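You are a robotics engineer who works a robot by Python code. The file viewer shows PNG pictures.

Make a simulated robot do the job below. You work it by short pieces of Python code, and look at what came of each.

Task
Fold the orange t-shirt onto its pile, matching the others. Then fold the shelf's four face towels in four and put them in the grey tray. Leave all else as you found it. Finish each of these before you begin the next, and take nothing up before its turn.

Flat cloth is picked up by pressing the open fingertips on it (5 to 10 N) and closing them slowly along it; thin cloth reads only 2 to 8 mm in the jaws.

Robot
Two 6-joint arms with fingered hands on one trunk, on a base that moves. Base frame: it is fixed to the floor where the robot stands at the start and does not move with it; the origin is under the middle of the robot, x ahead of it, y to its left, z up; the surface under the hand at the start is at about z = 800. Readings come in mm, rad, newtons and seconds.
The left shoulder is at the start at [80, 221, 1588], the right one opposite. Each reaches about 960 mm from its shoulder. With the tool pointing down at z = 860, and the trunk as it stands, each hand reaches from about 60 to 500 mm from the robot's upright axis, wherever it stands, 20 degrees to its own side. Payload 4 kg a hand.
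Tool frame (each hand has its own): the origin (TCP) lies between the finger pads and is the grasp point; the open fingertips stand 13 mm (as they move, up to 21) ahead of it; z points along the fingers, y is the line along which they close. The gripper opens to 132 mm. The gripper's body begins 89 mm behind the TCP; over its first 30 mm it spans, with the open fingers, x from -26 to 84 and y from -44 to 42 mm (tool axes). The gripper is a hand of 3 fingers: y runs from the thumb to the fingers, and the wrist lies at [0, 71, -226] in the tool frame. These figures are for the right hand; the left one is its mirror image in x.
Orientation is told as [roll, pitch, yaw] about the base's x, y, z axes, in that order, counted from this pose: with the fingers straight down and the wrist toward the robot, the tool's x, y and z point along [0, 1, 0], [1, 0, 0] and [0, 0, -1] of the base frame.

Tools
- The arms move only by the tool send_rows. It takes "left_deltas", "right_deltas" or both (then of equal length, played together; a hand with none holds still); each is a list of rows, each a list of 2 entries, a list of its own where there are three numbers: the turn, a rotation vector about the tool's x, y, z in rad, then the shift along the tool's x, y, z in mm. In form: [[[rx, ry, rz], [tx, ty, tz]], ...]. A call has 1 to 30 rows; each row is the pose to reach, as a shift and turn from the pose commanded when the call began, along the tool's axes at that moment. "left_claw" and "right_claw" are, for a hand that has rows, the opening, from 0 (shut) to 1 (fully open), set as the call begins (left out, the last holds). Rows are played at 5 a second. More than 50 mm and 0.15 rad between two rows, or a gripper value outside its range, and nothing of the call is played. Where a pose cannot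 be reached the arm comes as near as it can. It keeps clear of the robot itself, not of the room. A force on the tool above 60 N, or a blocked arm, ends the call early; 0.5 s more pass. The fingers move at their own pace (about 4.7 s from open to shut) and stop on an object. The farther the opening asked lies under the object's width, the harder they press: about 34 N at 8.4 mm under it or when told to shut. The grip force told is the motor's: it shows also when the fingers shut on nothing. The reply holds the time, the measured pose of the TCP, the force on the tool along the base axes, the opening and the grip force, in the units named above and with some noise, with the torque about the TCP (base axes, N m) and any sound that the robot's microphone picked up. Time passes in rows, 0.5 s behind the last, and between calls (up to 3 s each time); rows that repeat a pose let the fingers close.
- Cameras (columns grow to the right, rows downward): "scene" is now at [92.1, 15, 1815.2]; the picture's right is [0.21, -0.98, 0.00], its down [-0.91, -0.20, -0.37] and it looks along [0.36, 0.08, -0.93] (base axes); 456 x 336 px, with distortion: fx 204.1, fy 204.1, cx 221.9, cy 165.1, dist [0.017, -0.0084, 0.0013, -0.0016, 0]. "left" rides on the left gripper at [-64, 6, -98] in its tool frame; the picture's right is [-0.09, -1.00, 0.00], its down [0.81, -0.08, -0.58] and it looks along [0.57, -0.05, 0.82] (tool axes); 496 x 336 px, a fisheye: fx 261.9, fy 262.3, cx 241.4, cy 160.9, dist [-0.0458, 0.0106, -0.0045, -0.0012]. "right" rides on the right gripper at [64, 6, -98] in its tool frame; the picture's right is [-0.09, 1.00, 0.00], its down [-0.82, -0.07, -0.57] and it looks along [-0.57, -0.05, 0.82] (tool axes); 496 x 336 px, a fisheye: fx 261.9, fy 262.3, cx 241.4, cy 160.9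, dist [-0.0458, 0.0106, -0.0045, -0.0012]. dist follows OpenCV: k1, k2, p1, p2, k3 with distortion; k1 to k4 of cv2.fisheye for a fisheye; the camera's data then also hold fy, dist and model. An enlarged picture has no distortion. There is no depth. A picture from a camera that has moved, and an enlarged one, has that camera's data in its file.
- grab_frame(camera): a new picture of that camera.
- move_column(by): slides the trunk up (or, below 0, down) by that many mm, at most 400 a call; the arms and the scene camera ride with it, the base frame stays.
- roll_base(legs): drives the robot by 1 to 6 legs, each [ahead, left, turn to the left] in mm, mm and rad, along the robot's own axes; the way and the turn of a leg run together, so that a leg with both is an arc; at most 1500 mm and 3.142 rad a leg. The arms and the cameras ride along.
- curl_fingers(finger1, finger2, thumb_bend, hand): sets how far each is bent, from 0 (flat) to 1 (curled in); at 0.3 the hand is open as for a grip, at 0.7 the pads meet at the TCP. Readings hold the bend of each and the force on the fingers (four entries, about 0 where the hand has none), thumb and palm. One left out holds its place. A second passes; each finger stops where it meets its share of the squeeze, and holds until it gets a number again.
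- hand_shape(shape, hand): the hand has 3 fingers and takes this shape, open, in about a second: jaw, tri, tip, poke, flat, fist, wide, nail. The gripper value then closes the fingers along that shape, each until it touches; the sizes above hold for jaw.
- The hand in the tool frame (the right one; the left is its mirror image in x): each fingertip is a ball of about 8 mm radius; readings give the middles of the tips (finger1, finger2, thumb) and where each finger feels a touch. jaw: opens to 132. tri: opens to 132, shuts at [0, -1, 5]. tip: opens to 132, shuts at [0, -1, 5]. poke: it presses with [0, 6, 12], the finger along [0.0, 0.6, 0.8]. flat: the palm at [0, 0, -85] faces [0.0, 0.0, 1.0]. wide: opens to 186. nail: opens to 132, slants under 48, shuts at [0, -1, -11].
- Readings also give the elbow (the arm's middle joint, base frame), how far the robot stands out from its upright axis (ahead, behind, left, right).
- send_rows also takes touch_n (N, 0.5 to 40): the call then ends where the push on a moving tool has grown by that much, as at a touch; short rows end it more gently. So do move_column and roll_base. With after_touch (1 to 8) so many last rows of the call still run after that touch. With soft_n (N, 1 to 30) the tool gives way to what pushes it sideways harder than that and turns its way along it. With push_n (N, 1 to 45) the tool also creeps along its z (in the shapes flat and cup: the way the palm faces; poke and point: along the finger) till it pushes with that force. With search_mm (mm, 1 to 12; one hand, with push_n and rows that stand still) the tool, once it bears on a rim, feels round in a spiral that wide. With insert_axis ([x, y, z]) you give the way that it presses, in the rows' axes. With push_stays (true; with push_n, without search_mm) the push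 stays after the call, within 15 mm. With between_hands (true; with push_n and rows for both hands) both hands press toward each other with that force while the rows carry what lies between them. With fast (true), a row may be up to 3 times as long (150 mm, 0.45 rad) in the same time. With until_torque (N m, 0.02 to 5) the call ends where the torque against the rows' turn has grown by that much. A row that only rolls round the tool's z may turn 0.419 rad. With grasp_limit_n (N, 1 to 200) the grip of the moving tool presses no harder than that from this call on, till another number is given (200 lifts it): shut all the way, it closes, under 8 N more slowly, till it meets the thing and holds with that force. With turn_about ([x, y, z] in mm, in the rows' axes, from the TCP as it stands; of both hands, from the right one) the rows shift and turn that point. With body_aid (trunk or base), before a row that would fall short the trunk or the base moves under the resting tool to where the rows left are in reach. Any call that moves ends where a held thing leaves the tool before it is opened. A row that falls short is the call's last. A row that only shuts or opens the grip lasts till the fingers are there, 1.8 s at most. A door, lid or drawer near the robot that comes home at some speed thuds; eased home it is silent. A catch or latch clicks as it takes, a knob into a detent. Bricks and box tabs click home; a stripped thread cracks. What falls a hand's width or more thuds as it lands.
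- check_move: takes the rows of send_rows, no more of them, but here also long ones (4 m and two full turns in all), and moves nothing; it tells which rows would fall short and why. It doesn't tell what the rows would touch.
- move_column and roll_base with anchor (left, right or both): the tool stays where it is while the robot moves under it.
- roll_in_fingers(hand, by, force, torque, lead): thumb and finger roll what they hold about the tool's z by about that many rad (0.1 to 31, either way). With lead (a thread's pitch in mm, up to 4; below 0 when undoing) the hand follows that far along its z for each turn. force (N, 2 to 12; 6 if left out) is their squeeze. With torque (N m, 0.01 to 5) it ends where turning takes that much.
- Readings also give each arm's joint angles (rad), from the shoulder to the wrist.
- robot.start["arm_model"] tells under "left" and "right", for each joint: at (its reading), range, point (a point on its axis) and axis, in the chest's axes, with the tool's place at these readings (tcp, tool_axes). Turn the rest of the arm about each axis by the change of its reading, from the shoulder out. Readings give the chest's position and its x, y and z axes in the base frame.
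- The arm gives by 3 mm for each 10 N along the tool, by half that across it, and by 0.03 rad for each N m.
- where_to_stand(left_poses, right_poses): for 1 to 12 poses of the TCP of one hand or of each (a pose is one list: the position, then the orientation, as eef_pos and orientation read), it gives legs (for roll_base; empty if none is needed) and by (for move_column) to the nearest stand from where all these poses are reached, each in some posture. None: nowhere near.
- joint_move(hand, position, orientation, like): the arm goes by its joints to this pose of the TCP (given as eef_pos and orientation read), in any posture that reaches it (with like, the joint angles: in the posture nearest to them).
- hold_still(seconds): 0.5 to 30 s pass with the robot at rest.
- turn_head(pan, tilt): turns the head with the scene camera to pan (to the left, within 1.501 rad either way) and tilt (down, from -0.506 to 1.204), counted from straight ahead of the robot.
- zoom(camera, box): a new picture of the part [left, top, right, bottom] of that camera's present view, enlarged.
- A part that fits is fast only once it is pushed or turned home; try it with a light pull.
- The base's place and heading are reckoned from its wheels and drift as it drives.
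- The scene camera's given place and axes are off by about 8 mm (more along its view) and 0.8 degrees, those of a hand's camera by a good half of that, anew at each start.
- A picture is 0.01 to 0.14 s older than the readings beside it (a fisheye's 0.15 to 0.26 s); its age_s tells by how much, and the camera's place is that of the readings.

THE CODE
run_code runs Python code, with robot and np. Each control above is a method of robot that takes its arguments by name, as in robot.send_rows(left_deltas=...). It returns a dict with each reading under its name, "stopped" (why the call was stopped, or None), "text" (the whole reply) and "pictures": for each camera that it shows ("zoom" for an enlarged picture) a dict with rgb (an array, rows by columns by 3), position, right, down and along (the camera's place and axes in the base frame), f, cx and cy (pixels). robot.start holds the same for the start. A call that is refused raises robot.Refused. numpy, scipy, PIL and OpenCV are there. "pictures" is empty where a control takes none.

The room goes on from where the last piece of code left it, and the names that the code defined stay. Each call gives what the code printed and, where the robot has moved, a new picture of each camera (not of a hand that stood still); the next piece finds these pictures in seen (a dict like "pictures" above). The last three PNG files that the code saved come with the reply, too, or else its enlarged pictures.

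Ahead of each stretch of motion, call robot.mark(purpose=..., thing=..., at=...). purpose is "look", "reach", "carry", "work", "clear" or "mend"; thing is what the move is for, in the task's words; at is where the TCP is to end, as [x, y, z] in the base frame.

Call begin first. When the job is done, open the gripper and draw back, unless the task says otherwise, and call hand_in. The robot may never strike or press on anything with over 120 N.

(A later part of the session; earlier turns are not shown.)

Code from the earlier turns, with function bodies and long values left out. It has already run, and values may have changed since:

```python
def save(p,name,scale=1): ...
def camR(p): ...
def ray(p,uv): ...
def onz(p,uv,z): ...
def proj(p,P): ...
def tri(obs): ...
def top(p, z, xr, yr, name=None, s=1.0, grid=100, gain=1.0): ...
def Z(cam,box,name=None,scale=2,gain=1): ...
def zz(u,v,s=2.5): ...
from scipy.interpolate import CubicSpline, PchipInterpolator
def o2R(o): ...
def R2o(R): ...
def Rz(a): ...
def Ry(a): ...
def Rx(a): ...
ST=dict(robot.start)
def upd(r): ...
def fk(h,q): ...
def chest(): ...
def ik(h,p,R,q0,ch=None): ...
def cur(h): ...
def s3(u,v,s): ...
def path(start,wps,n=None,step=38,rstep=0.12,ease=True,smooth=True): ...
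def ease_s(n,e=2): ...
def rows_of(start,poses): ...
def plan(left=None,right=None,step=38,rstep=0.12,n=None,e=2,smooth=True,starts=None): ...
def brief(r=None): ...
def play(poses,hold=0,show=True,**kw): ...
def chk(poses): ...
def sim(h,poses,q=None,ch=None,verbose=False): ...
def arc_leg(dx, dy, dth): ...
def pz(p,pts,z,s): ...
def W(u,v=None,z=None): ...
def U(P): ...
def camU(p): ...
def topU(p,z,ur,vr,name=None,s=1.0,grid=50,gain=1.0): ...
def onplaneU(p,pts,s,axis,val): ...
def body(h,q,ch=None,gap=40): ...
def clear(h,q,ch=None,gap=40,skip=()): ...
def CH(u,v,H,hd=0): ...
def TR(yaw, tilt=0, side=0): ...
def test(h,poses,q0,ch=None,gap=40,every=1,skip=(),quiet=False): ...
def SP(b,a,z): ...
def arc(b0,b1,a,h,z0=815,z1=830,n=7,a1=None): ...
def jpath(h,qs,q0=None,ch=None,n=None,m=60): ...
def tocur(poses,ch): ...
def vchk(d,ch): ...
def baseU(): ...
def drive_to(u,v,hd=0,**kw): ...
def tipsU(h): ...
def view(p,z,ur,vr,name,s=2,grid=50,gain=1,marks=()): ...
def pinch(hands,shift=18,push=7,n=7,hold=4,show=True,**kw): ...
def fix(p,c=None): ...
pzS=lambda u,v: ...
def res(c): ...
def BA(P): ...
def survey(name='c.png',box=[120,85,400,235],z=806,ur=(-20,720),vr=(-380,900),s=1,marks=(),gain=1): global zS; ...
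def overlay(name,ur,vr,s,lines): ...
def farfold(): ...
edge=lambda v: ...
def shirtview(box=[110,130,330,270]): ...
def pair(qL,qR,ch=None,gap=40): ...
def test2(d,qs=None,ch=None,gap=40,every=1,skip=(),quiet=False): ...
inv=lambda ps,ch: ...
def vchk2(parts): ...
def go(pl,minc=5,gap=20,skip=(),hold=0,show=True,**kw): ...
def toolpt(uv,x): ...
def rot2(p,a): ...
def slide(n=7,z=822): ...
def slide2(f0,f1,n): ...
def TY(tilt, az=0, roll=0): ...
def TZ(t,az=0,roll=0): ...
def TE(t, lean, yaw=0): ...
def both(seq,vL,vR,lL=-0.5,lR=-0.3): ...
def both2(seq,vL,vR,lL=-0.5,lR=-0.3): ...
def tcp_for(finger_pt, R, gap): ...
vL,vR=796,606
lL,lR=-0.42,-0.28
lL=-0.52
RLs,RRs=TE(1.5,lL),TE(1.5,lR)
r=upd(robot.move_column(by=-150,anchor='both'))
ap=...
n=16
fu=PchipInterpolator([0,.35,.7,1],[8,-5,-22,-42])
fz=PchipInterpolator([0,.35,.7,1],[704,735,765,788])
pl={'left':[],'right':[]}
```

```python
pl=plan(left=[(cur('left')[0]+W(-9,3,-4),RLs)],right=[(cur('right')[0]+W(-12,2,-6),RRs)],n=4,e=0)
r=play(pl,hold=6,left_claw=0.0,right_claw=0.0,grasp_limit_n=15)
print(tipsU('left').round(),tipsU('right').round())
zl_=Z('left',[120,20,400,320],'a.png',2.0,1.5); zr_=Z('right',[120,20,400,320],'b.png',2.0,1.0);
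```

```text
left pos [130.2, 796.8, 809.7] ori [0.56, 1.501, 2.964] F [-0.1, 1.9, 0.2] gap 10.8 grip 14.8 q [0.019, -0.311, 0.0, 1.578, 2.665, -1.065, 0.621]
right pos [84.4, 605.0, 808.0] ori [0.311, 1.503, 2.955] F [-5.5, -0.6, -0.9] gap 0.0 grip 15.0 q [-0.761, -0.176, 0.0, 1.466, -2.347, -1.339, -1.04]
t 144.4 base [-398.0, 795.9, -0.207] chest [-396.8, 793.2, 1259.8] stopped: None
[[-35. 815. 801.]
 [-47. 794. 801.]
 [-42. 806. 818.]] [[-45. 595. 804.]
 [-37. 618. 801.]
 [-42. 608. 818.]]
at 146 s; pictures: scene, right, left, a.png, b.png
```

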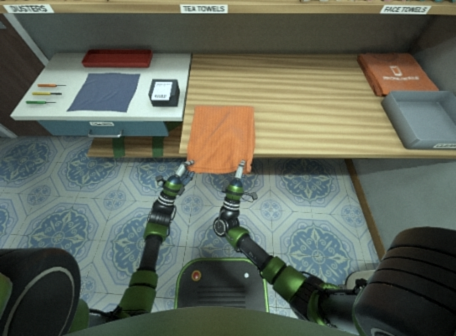

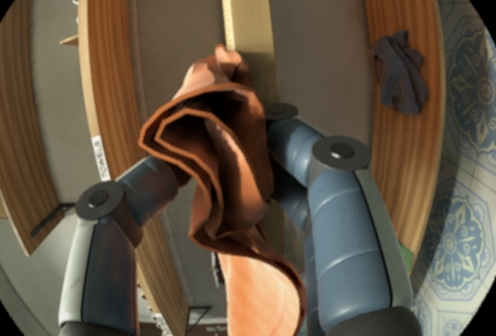

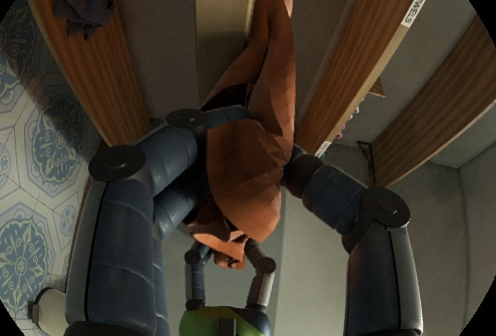

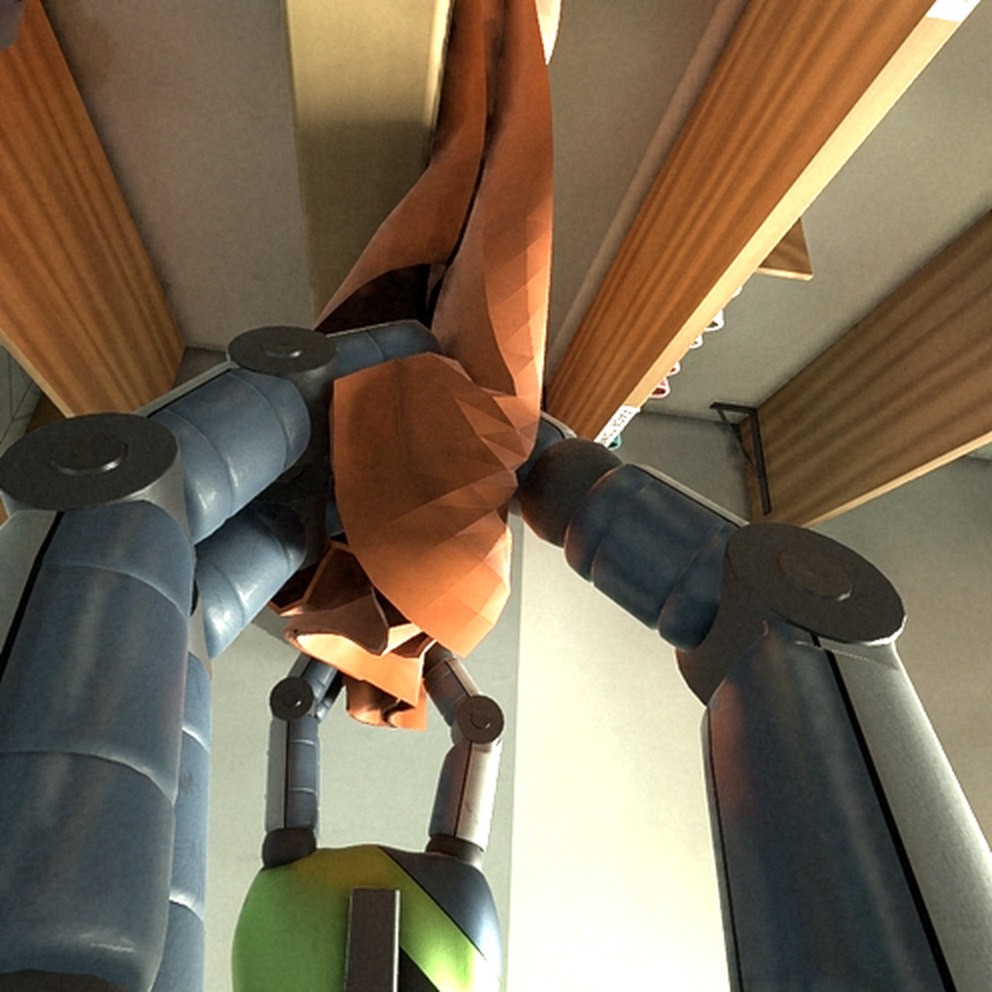

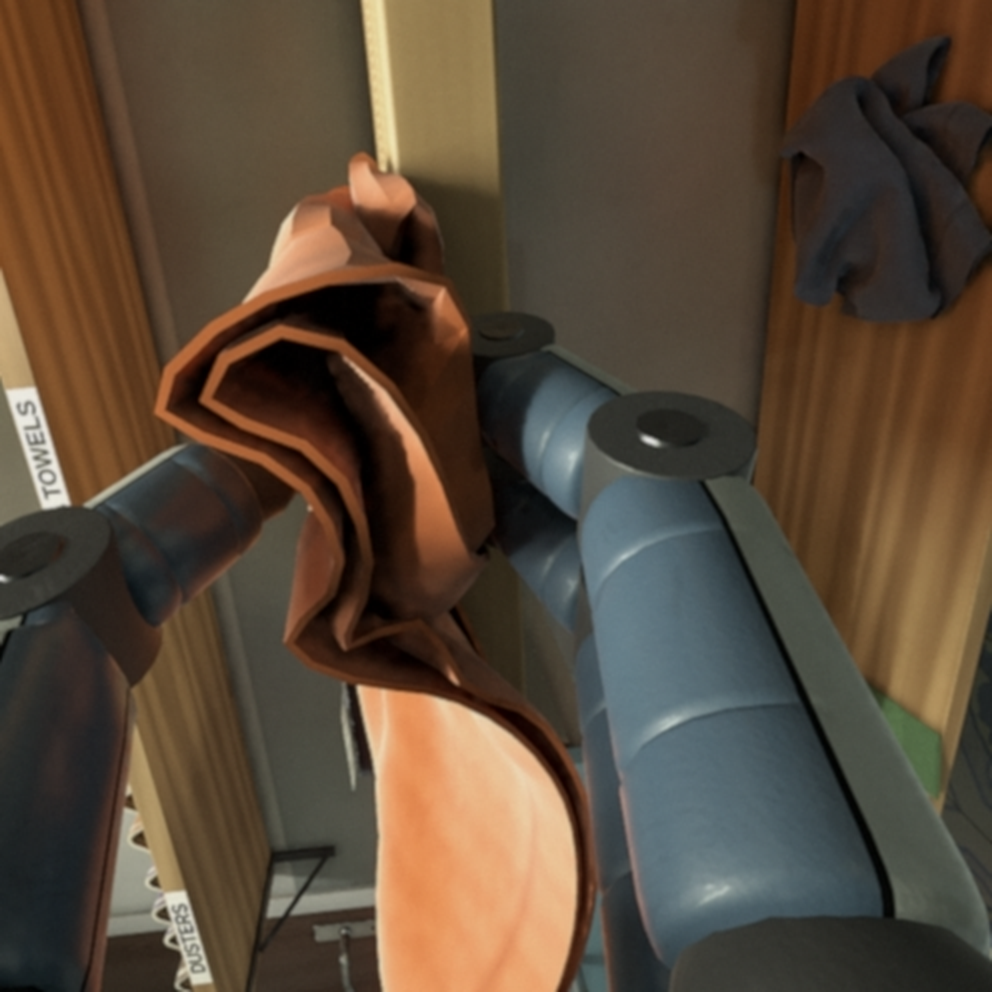

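```python
pl=plan(left=[(W(-22,803,845),TE(1.4,lL)),(W(14,800,862),TE(1.25,lL))],right=[(W(-22,606,845),TE(1.4,lR)),(W(14,603,862),TE(1.25,lR))],step=14,rstep=0.06)
go(pl)
zO=fix(Z('scene',[180,110,270,180],'c.png',2.4,1.1)); zl_=Z('left',[0,0,400,336],'a.png',2.0,1.3); zr_=Z('right',[100,0,496,336],'b.png',2.0,1.0);
```

```text
rows 9 clear (71, 'cam', 'table', 'left', 8) ikerr 0.0 reach True
left pos [184.6, 778.8, 862.4] ori [0.518, 1.251, 2.93] F [-0.6, 2.9, -0.5] gap 7.8 grip 15.1 q [-0.01, -0.255, 0.0, 1.848, 2.367, -0.567, 1.04]
right pos [142.4, 586.4, 861.9] ori [0.284, 1.246, 2.936] F [-6.1, -0.4, -1.0] gap 0.0 grip 14.7 q [-0.632, -0.148, 0.0, 1.775, -2.021, -0.902, -1.421]
t 151.9 base [-398.0, 795.9, -0.207] chest [-396.6, 793.2, 1259.8] stopped: None
at 153 s; pictures: scene, right, left, c.png, a.png, b.png
```

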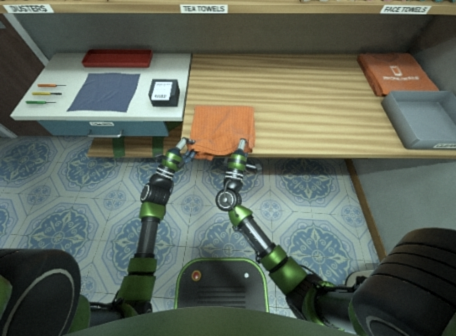

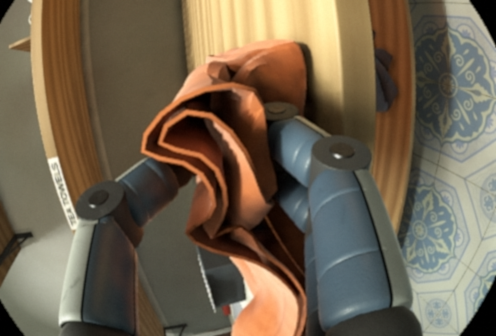

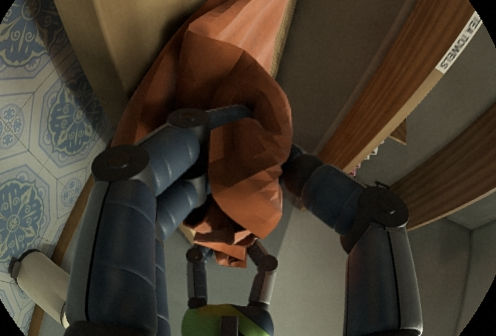

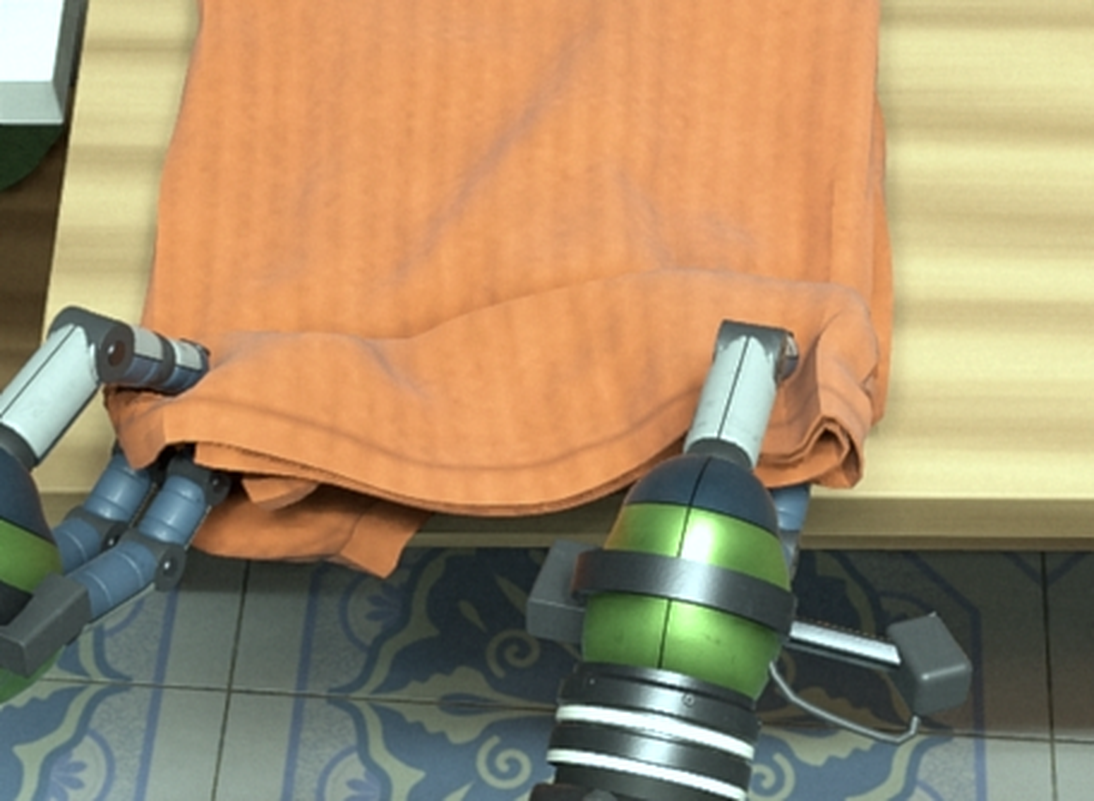

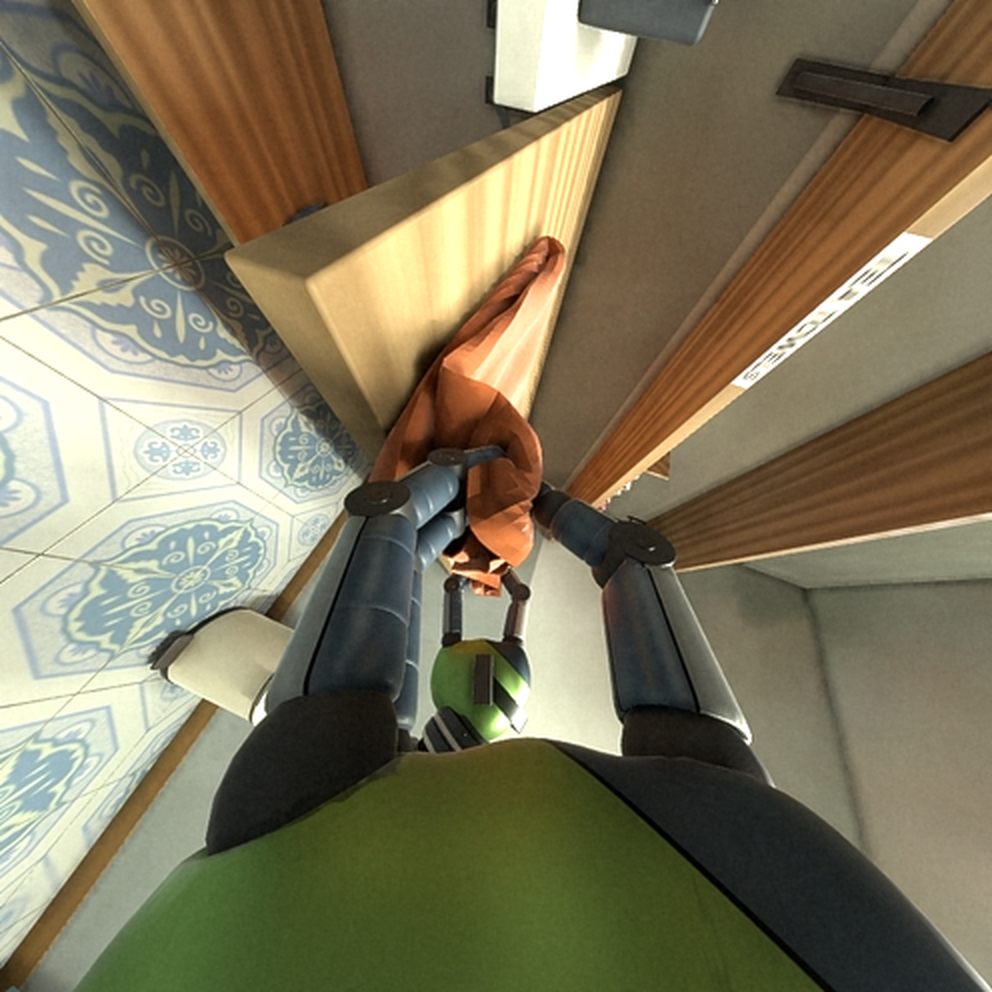

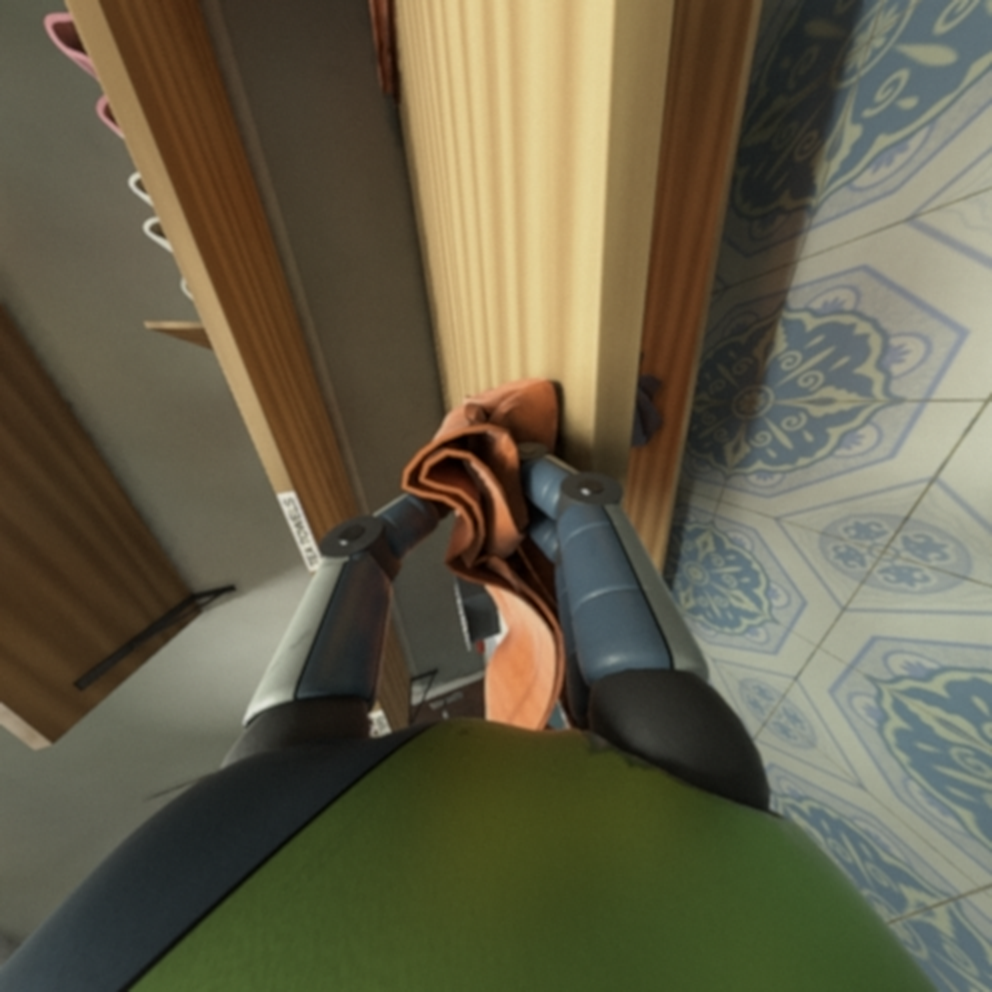

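```python
zr_=Z('right',[160,20,360,300],'a.png',2.2,1.2); zl_=Z('left',[150,170,300,300],'b.png',2.2,1.3)
print('R shoulder',U(pz(zO,[(883,418),(890,270),(878,100)],803,2.4)).round(),'edge',U(pz(zO,[(1000,498),(20,490)],801,2.4)).round())
print('L shoulder',U(pz(zO,[(390,575),(345,562),(200,552),(430,515)],785,2.4)).round())
print(onplaneU(seen['right'],[[303,44],[307,100],[265,41]],1,2,802).round(),onplaneU(seen['right'],[[343,100],[335,20]],1,2,800).round())
survey('c.png',[170,90,290,180],806,(-100,330),(480,900),2.4);
```

```text
R shoulder [[ 46. 560. 803.]
 [113. 552. 803.]
 [198. 551. 803.]] edge [[ 14. 520. 801.]
 [ 13. 866. 801.]]
L shoulder [[-11. 735. 785.]
 [ -5. 751. 785.]
 [ -2. 803. 785.]
 [ 15. 722. 785.]]
[[ 55. 551. 802.]
 [ 55. 589. 802.]
 [118. 541. 802.]] [[ 19. 586. 800.]
 [ 21. 540. 800.]]
at 153 s; pictures: a.png, b.png, c.png
```

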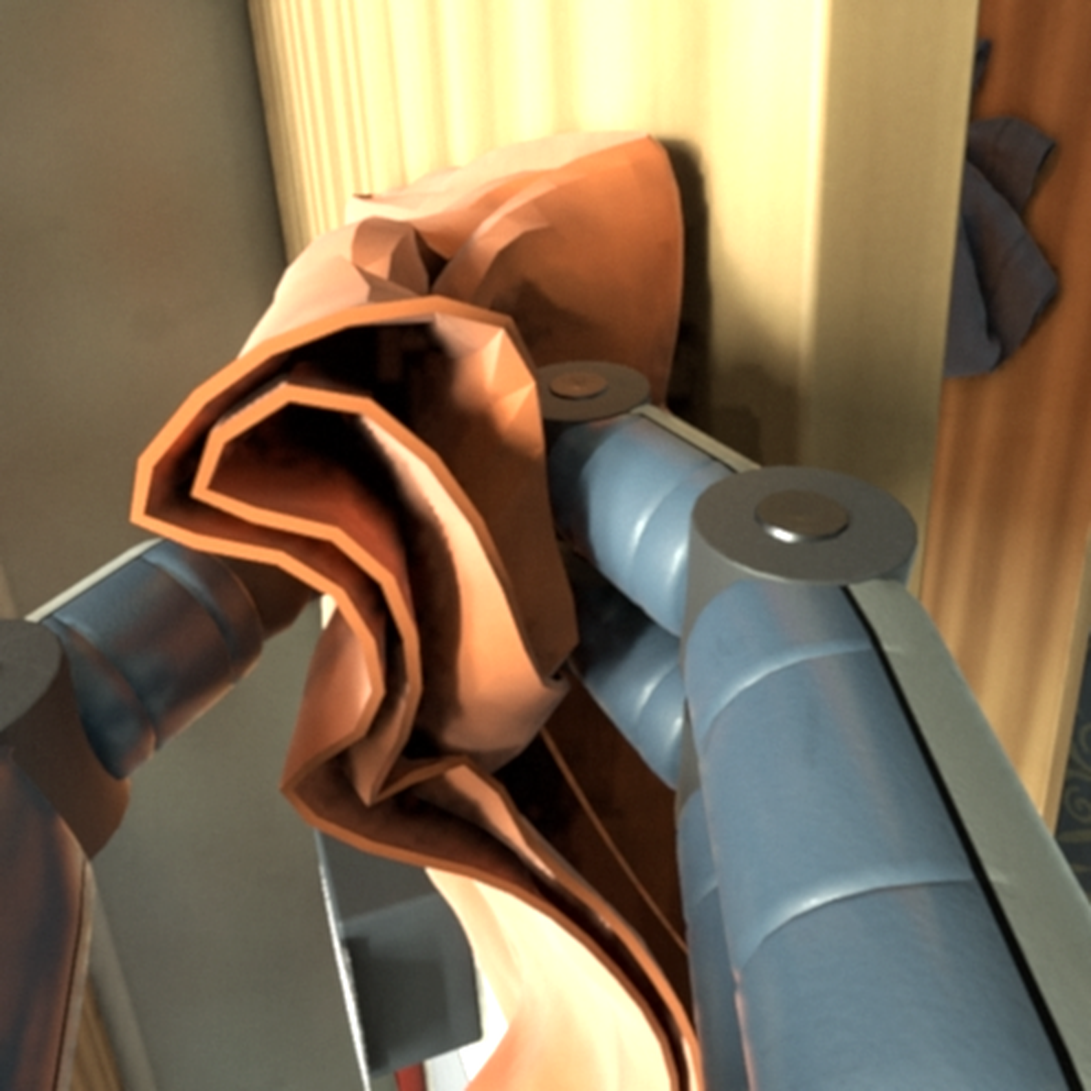

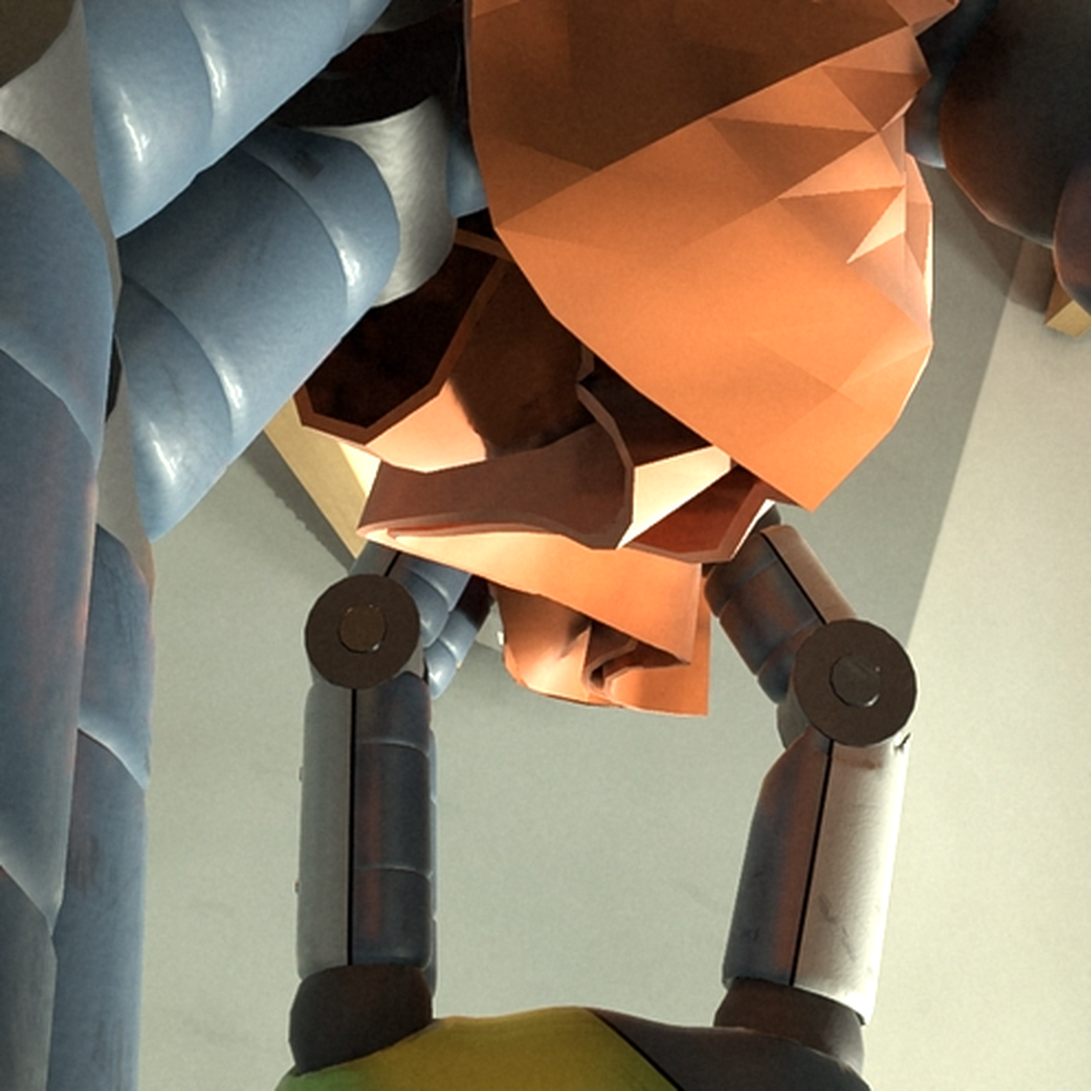

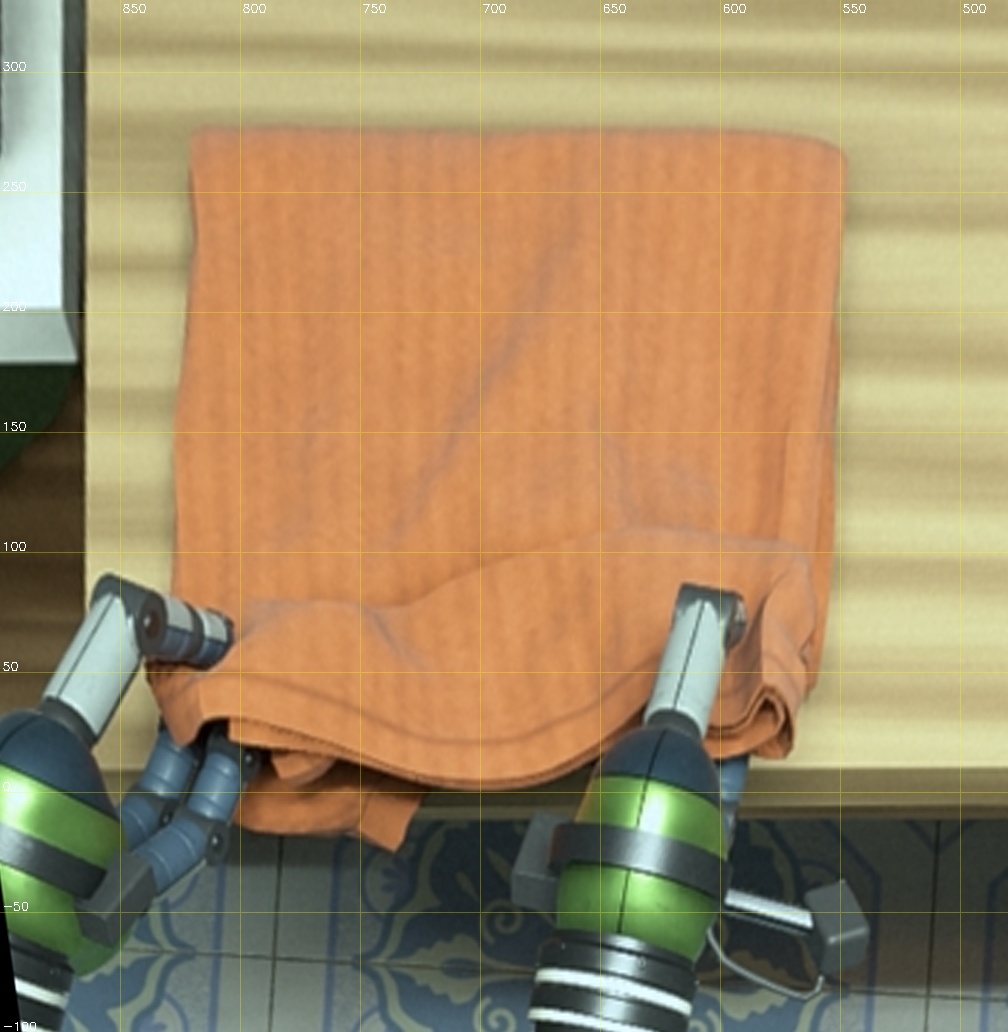

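```python
robot.mark(purpose='mend',thing='orange t-shirt',at=W(-58,598,803).round().tolist())
pl=plan(right=[(W(-24,606,840),TE(1.4,lR)),(W(-43,607,808),TE(1.45,lR))],step=14,rstep=0.06)
go(pl,show=False)
p,R=cur('right'); pl={'right':[(p+W(du,dv,dz),R) for du,dv,dz in[(0,0,0),(0,0,1),(0,0,3),(-2,-1,5),(-6,-3,5),(-11,-6,4),(-15,-8,3),(-17,-9,2)]]}
r=play(pl,right_claw=0.2); print(tipsU('right').round())
zr_=Z('right',[160,20,400,300],'a.png',2.2,1.2); zO=fix(Z('scene',[180,110,270,180],'c.png',2.4,1.1))
```

```text
rows 8 clear (102, 'flange', 'table', 'right', 0) ikerr 0.0 reach True
left pos [184.7, 778.8, 862.1] ori [0.518, 1.251, 2.93] F [-0.7, 2.8, -1.1] gap 7.8 grip 15.0 q [-0.01, -0.255, 0.0, 1.848, 2.367, -0.567, 1.04]
right pos [70.1, 597.2, 809.5] ori [0.272, 1.452, 2.916] F [-5.8, -0.4, -0.9] gap 27.6 grip 0.1 q [-0.771, -0.236, 0.0, 1.557, -2.297, -1.293, -1.091]
t 157.6 base [-398.0, 795.9, -0.207] chest [-396.8, 793.1, 1259.8] stopped: None
[[-61. 585. 789.]
 [-54. 608. 788.]
 [-52. 597. 832.]]
at 159 s; pictures: scene, right, a.png, c.png
```

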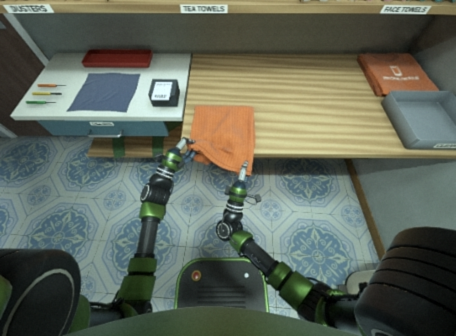

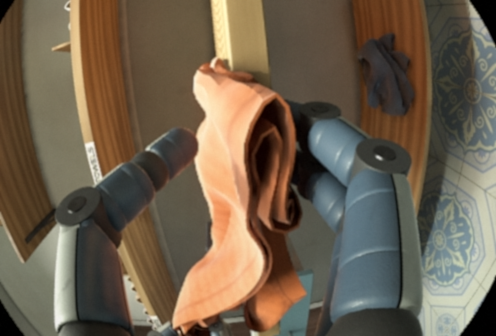

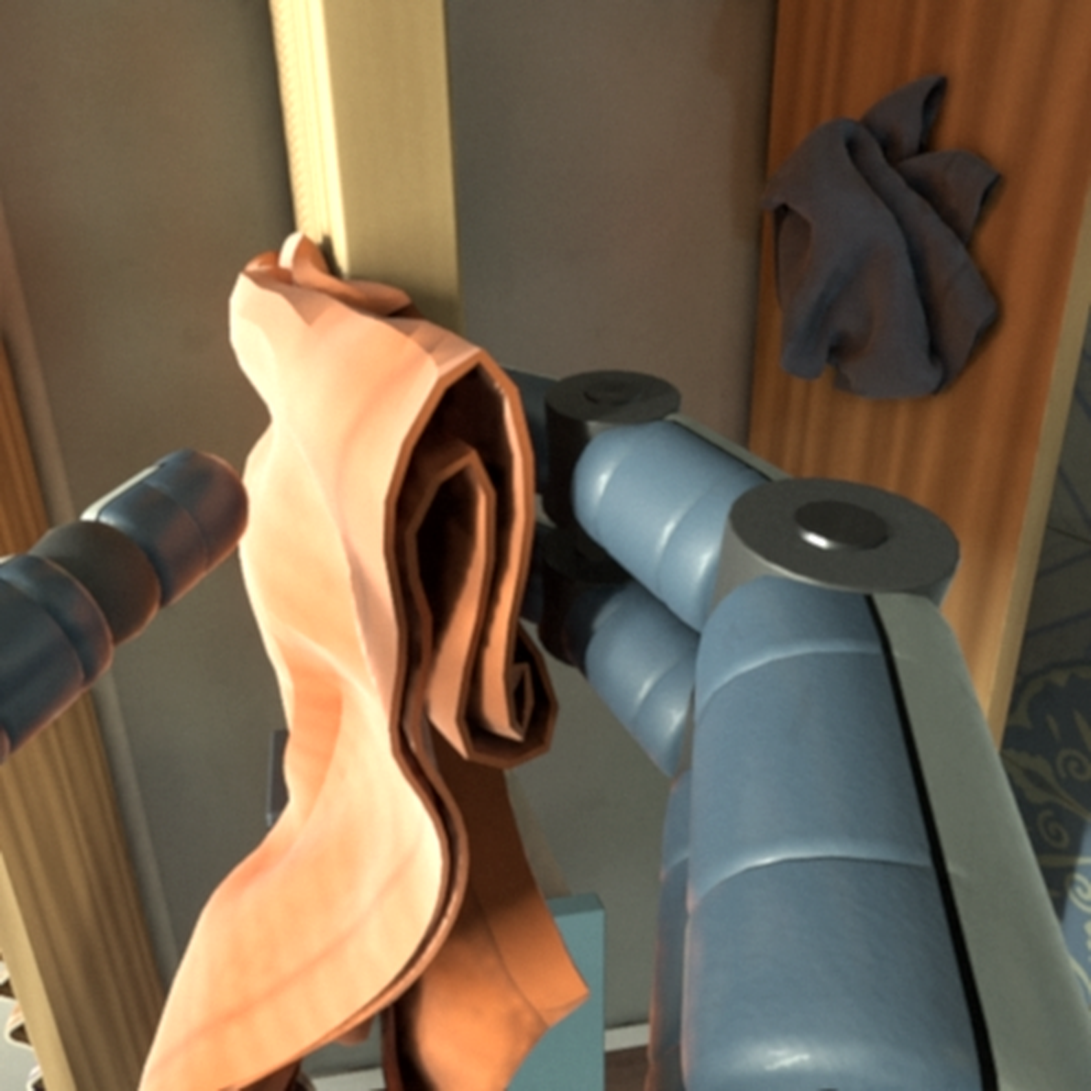

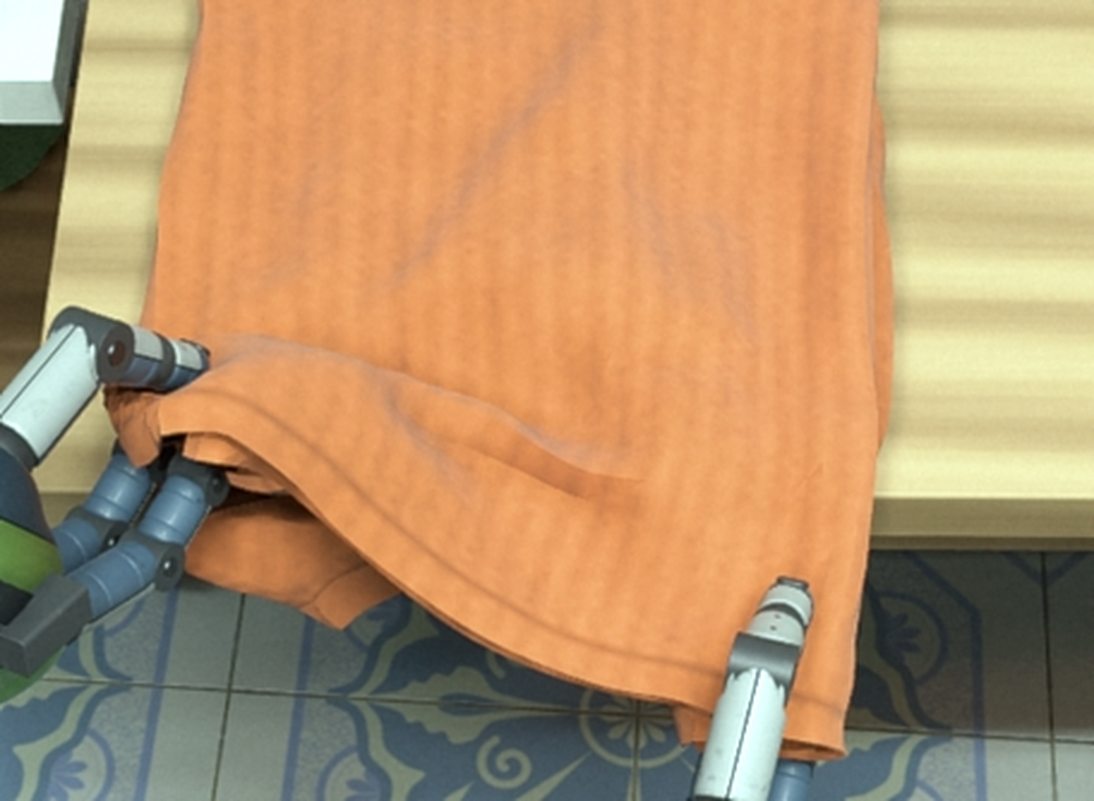

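```python
p,R=cur('right'); play({'right':[(p+W(0,0,-d),R) for d in(2,4,6,7,7,7)]},right_claw=0.0,show=False); print(ST['right_finger_gap'],ST['right_grip_force'],ST['stopped'])
pl=plan(right=[(W(-38,598,842),TE(1.4,lR)),(W(0,596,862),TE(1.25,lR))],step=14,rstep=0.06)
go(pl)
zO=fix(Z('scene',[180,110,270,180],'c.png',2.4,1.1)); zr_=Z('right',[160,20,400,300],'b.png',2.2,1.2)
```

```text
0.0 14.9 None
rows 9 clear (111, 'flange', 'table', 'right', 8) ikerr 0.0 reach True
left pos [184.7, 778.8, 862.1] ori [0.518, 1.251, 2.93] F [-0.8, 2.8, -0.5] gap 7.8 grip 14.7 q [-0.01, -0.255, 0.0, 1.848, 2.367, -0.567, 1.04]
right pos [127.5, 582.5, 862.3] ori [0.276, 1.25, 2.92] F [-5.7, -0.7, -1.2] gap 0.0 grip 15.0 q [-0.642, -0.187, 0.0, 1.808, -2.023, -0.922, -1.419]
t 163.5 base [-398.0, 795.9, -0.207] chest [-396.6, 793.2, 1259.8] stopped: None
at 165 s; pictures: scene, right, c.png, b.png
```

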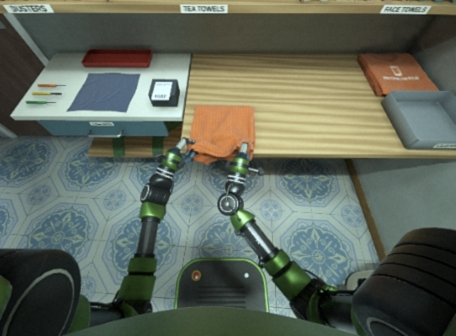

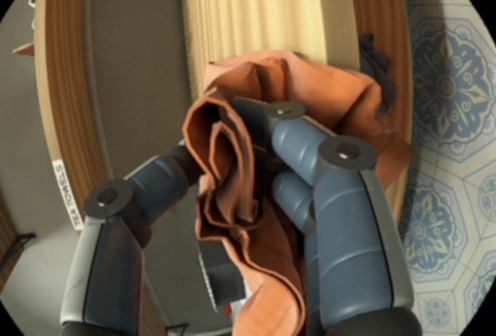

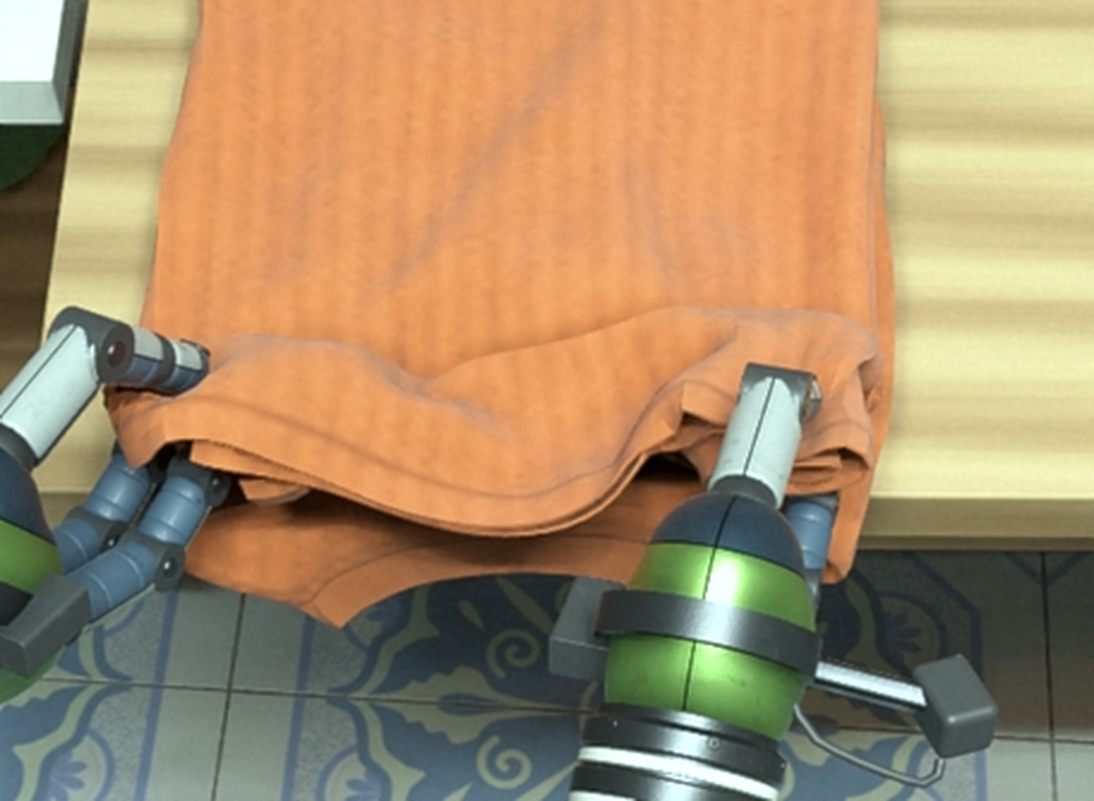

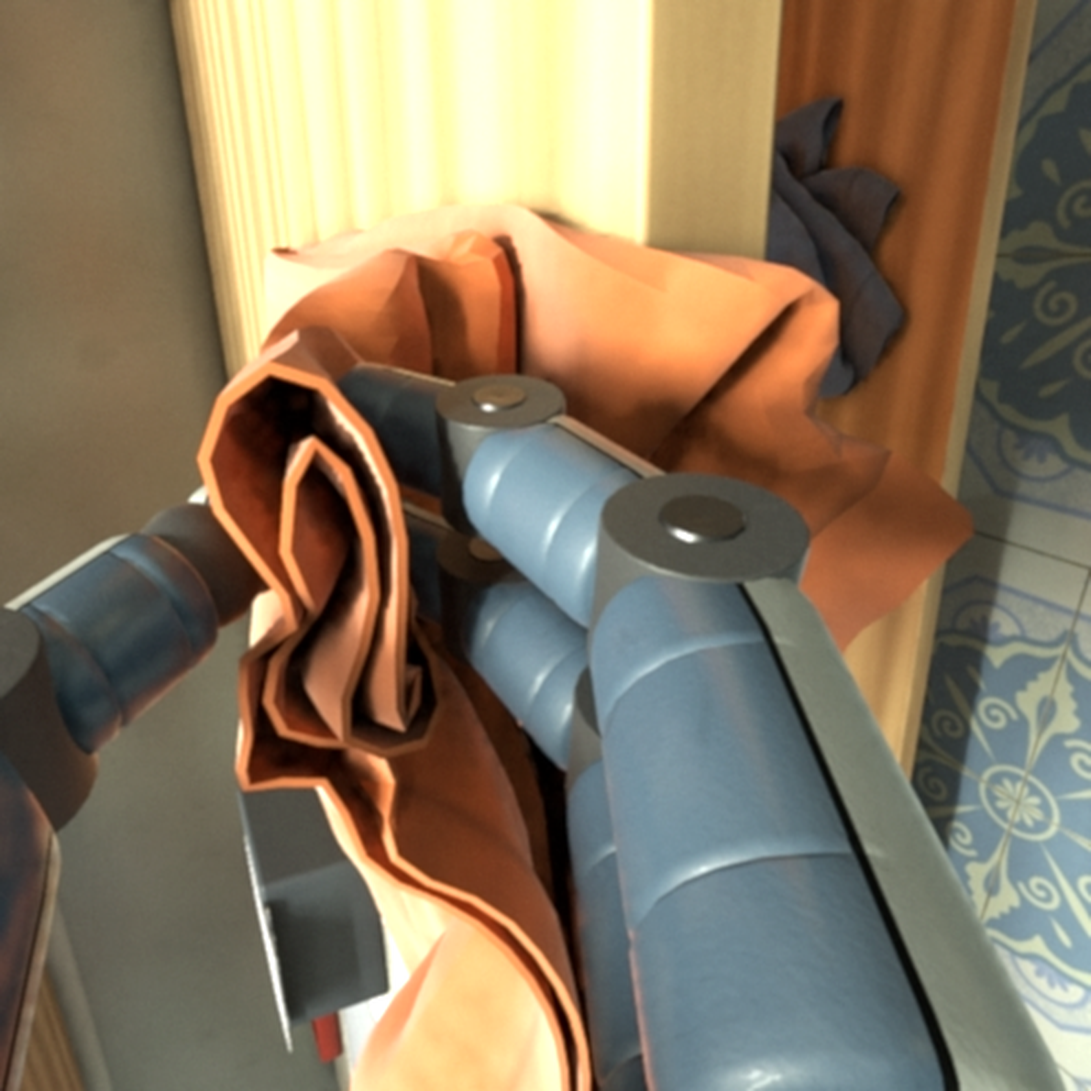

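```python
pl=plan(left=[(W(17,802,829),TE(1.2,lL))],right=[(W(4,595,829),TE(1.2,lR))],n=4,e=1)
go(pl,show=False); print(ST['left_wrist_force'],ST['right_wrist_force'])
pL,RL=cur('left'); pR,RR=cur('right')
dz=[1,3,6,8,9,9,9,9,9,9,9,9]; dv=[0,0,0,1,5,12,21,31,42,52,60,64]
pl={'left':[(pL+W(0.2*z,v,z),RL) for z,v in zip(dz,dv)],'right':[(pR+W(0.2*z,-v,z),RR) for z,v in zip(dz,dv)]}
r=play(pl,left_claw=0.26,right_claw=0.26); print(tipsU('left').round(),tipsU('right').round())
zO=fix(Z('scene',[180,110,270,180],'c.png',2.4,1.1)); zr_=Z('right',[160,20,400,336],'b.png',2.2,1.2); zl_=Z('left',[100,20,340,336],'a.png',2.2,1.3)
```

```text
rows 4 clear (48, 'cam', 'table', 'left', 3) ikerr 0.0 reach True
[-1.5, 2.9, 2.9] [-5.4, -0.6, -0.2]
left pos [202.0, 841.7, 839.4] ori [0.525, 1.199, 2.929] F [-1.2, 1.3, 2.2] gap 34.7 grip 0.0 q [0.216, -0.22, 0.0, 1.782, 2.147, -0.735, 1.312]
right pos [118.5, 517.0, 837.5] ori [0.281, 1.197, 2.934] F [-5.6, -0.5, -0.5] gap 34.3 grip 0.1 q [-0.438, -0.265, 0.0, 1.84, -2.086, -0.733, -1.283]
t 169.7 base [-398.0, 796.0, -0.207] chest [-397.1, 792.9, 1259.8] stopped: None
[[ 17. 873. 808.]
 [  6. 853. 817.]
 [ 30. 863. 862.]] [[ -2. 516. 814.]
 [  4. 541. 811.]
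 [ 18. 530. 861.]]
at 172 s; pictures: scene, right, left, c.png, b.png, a.png
```

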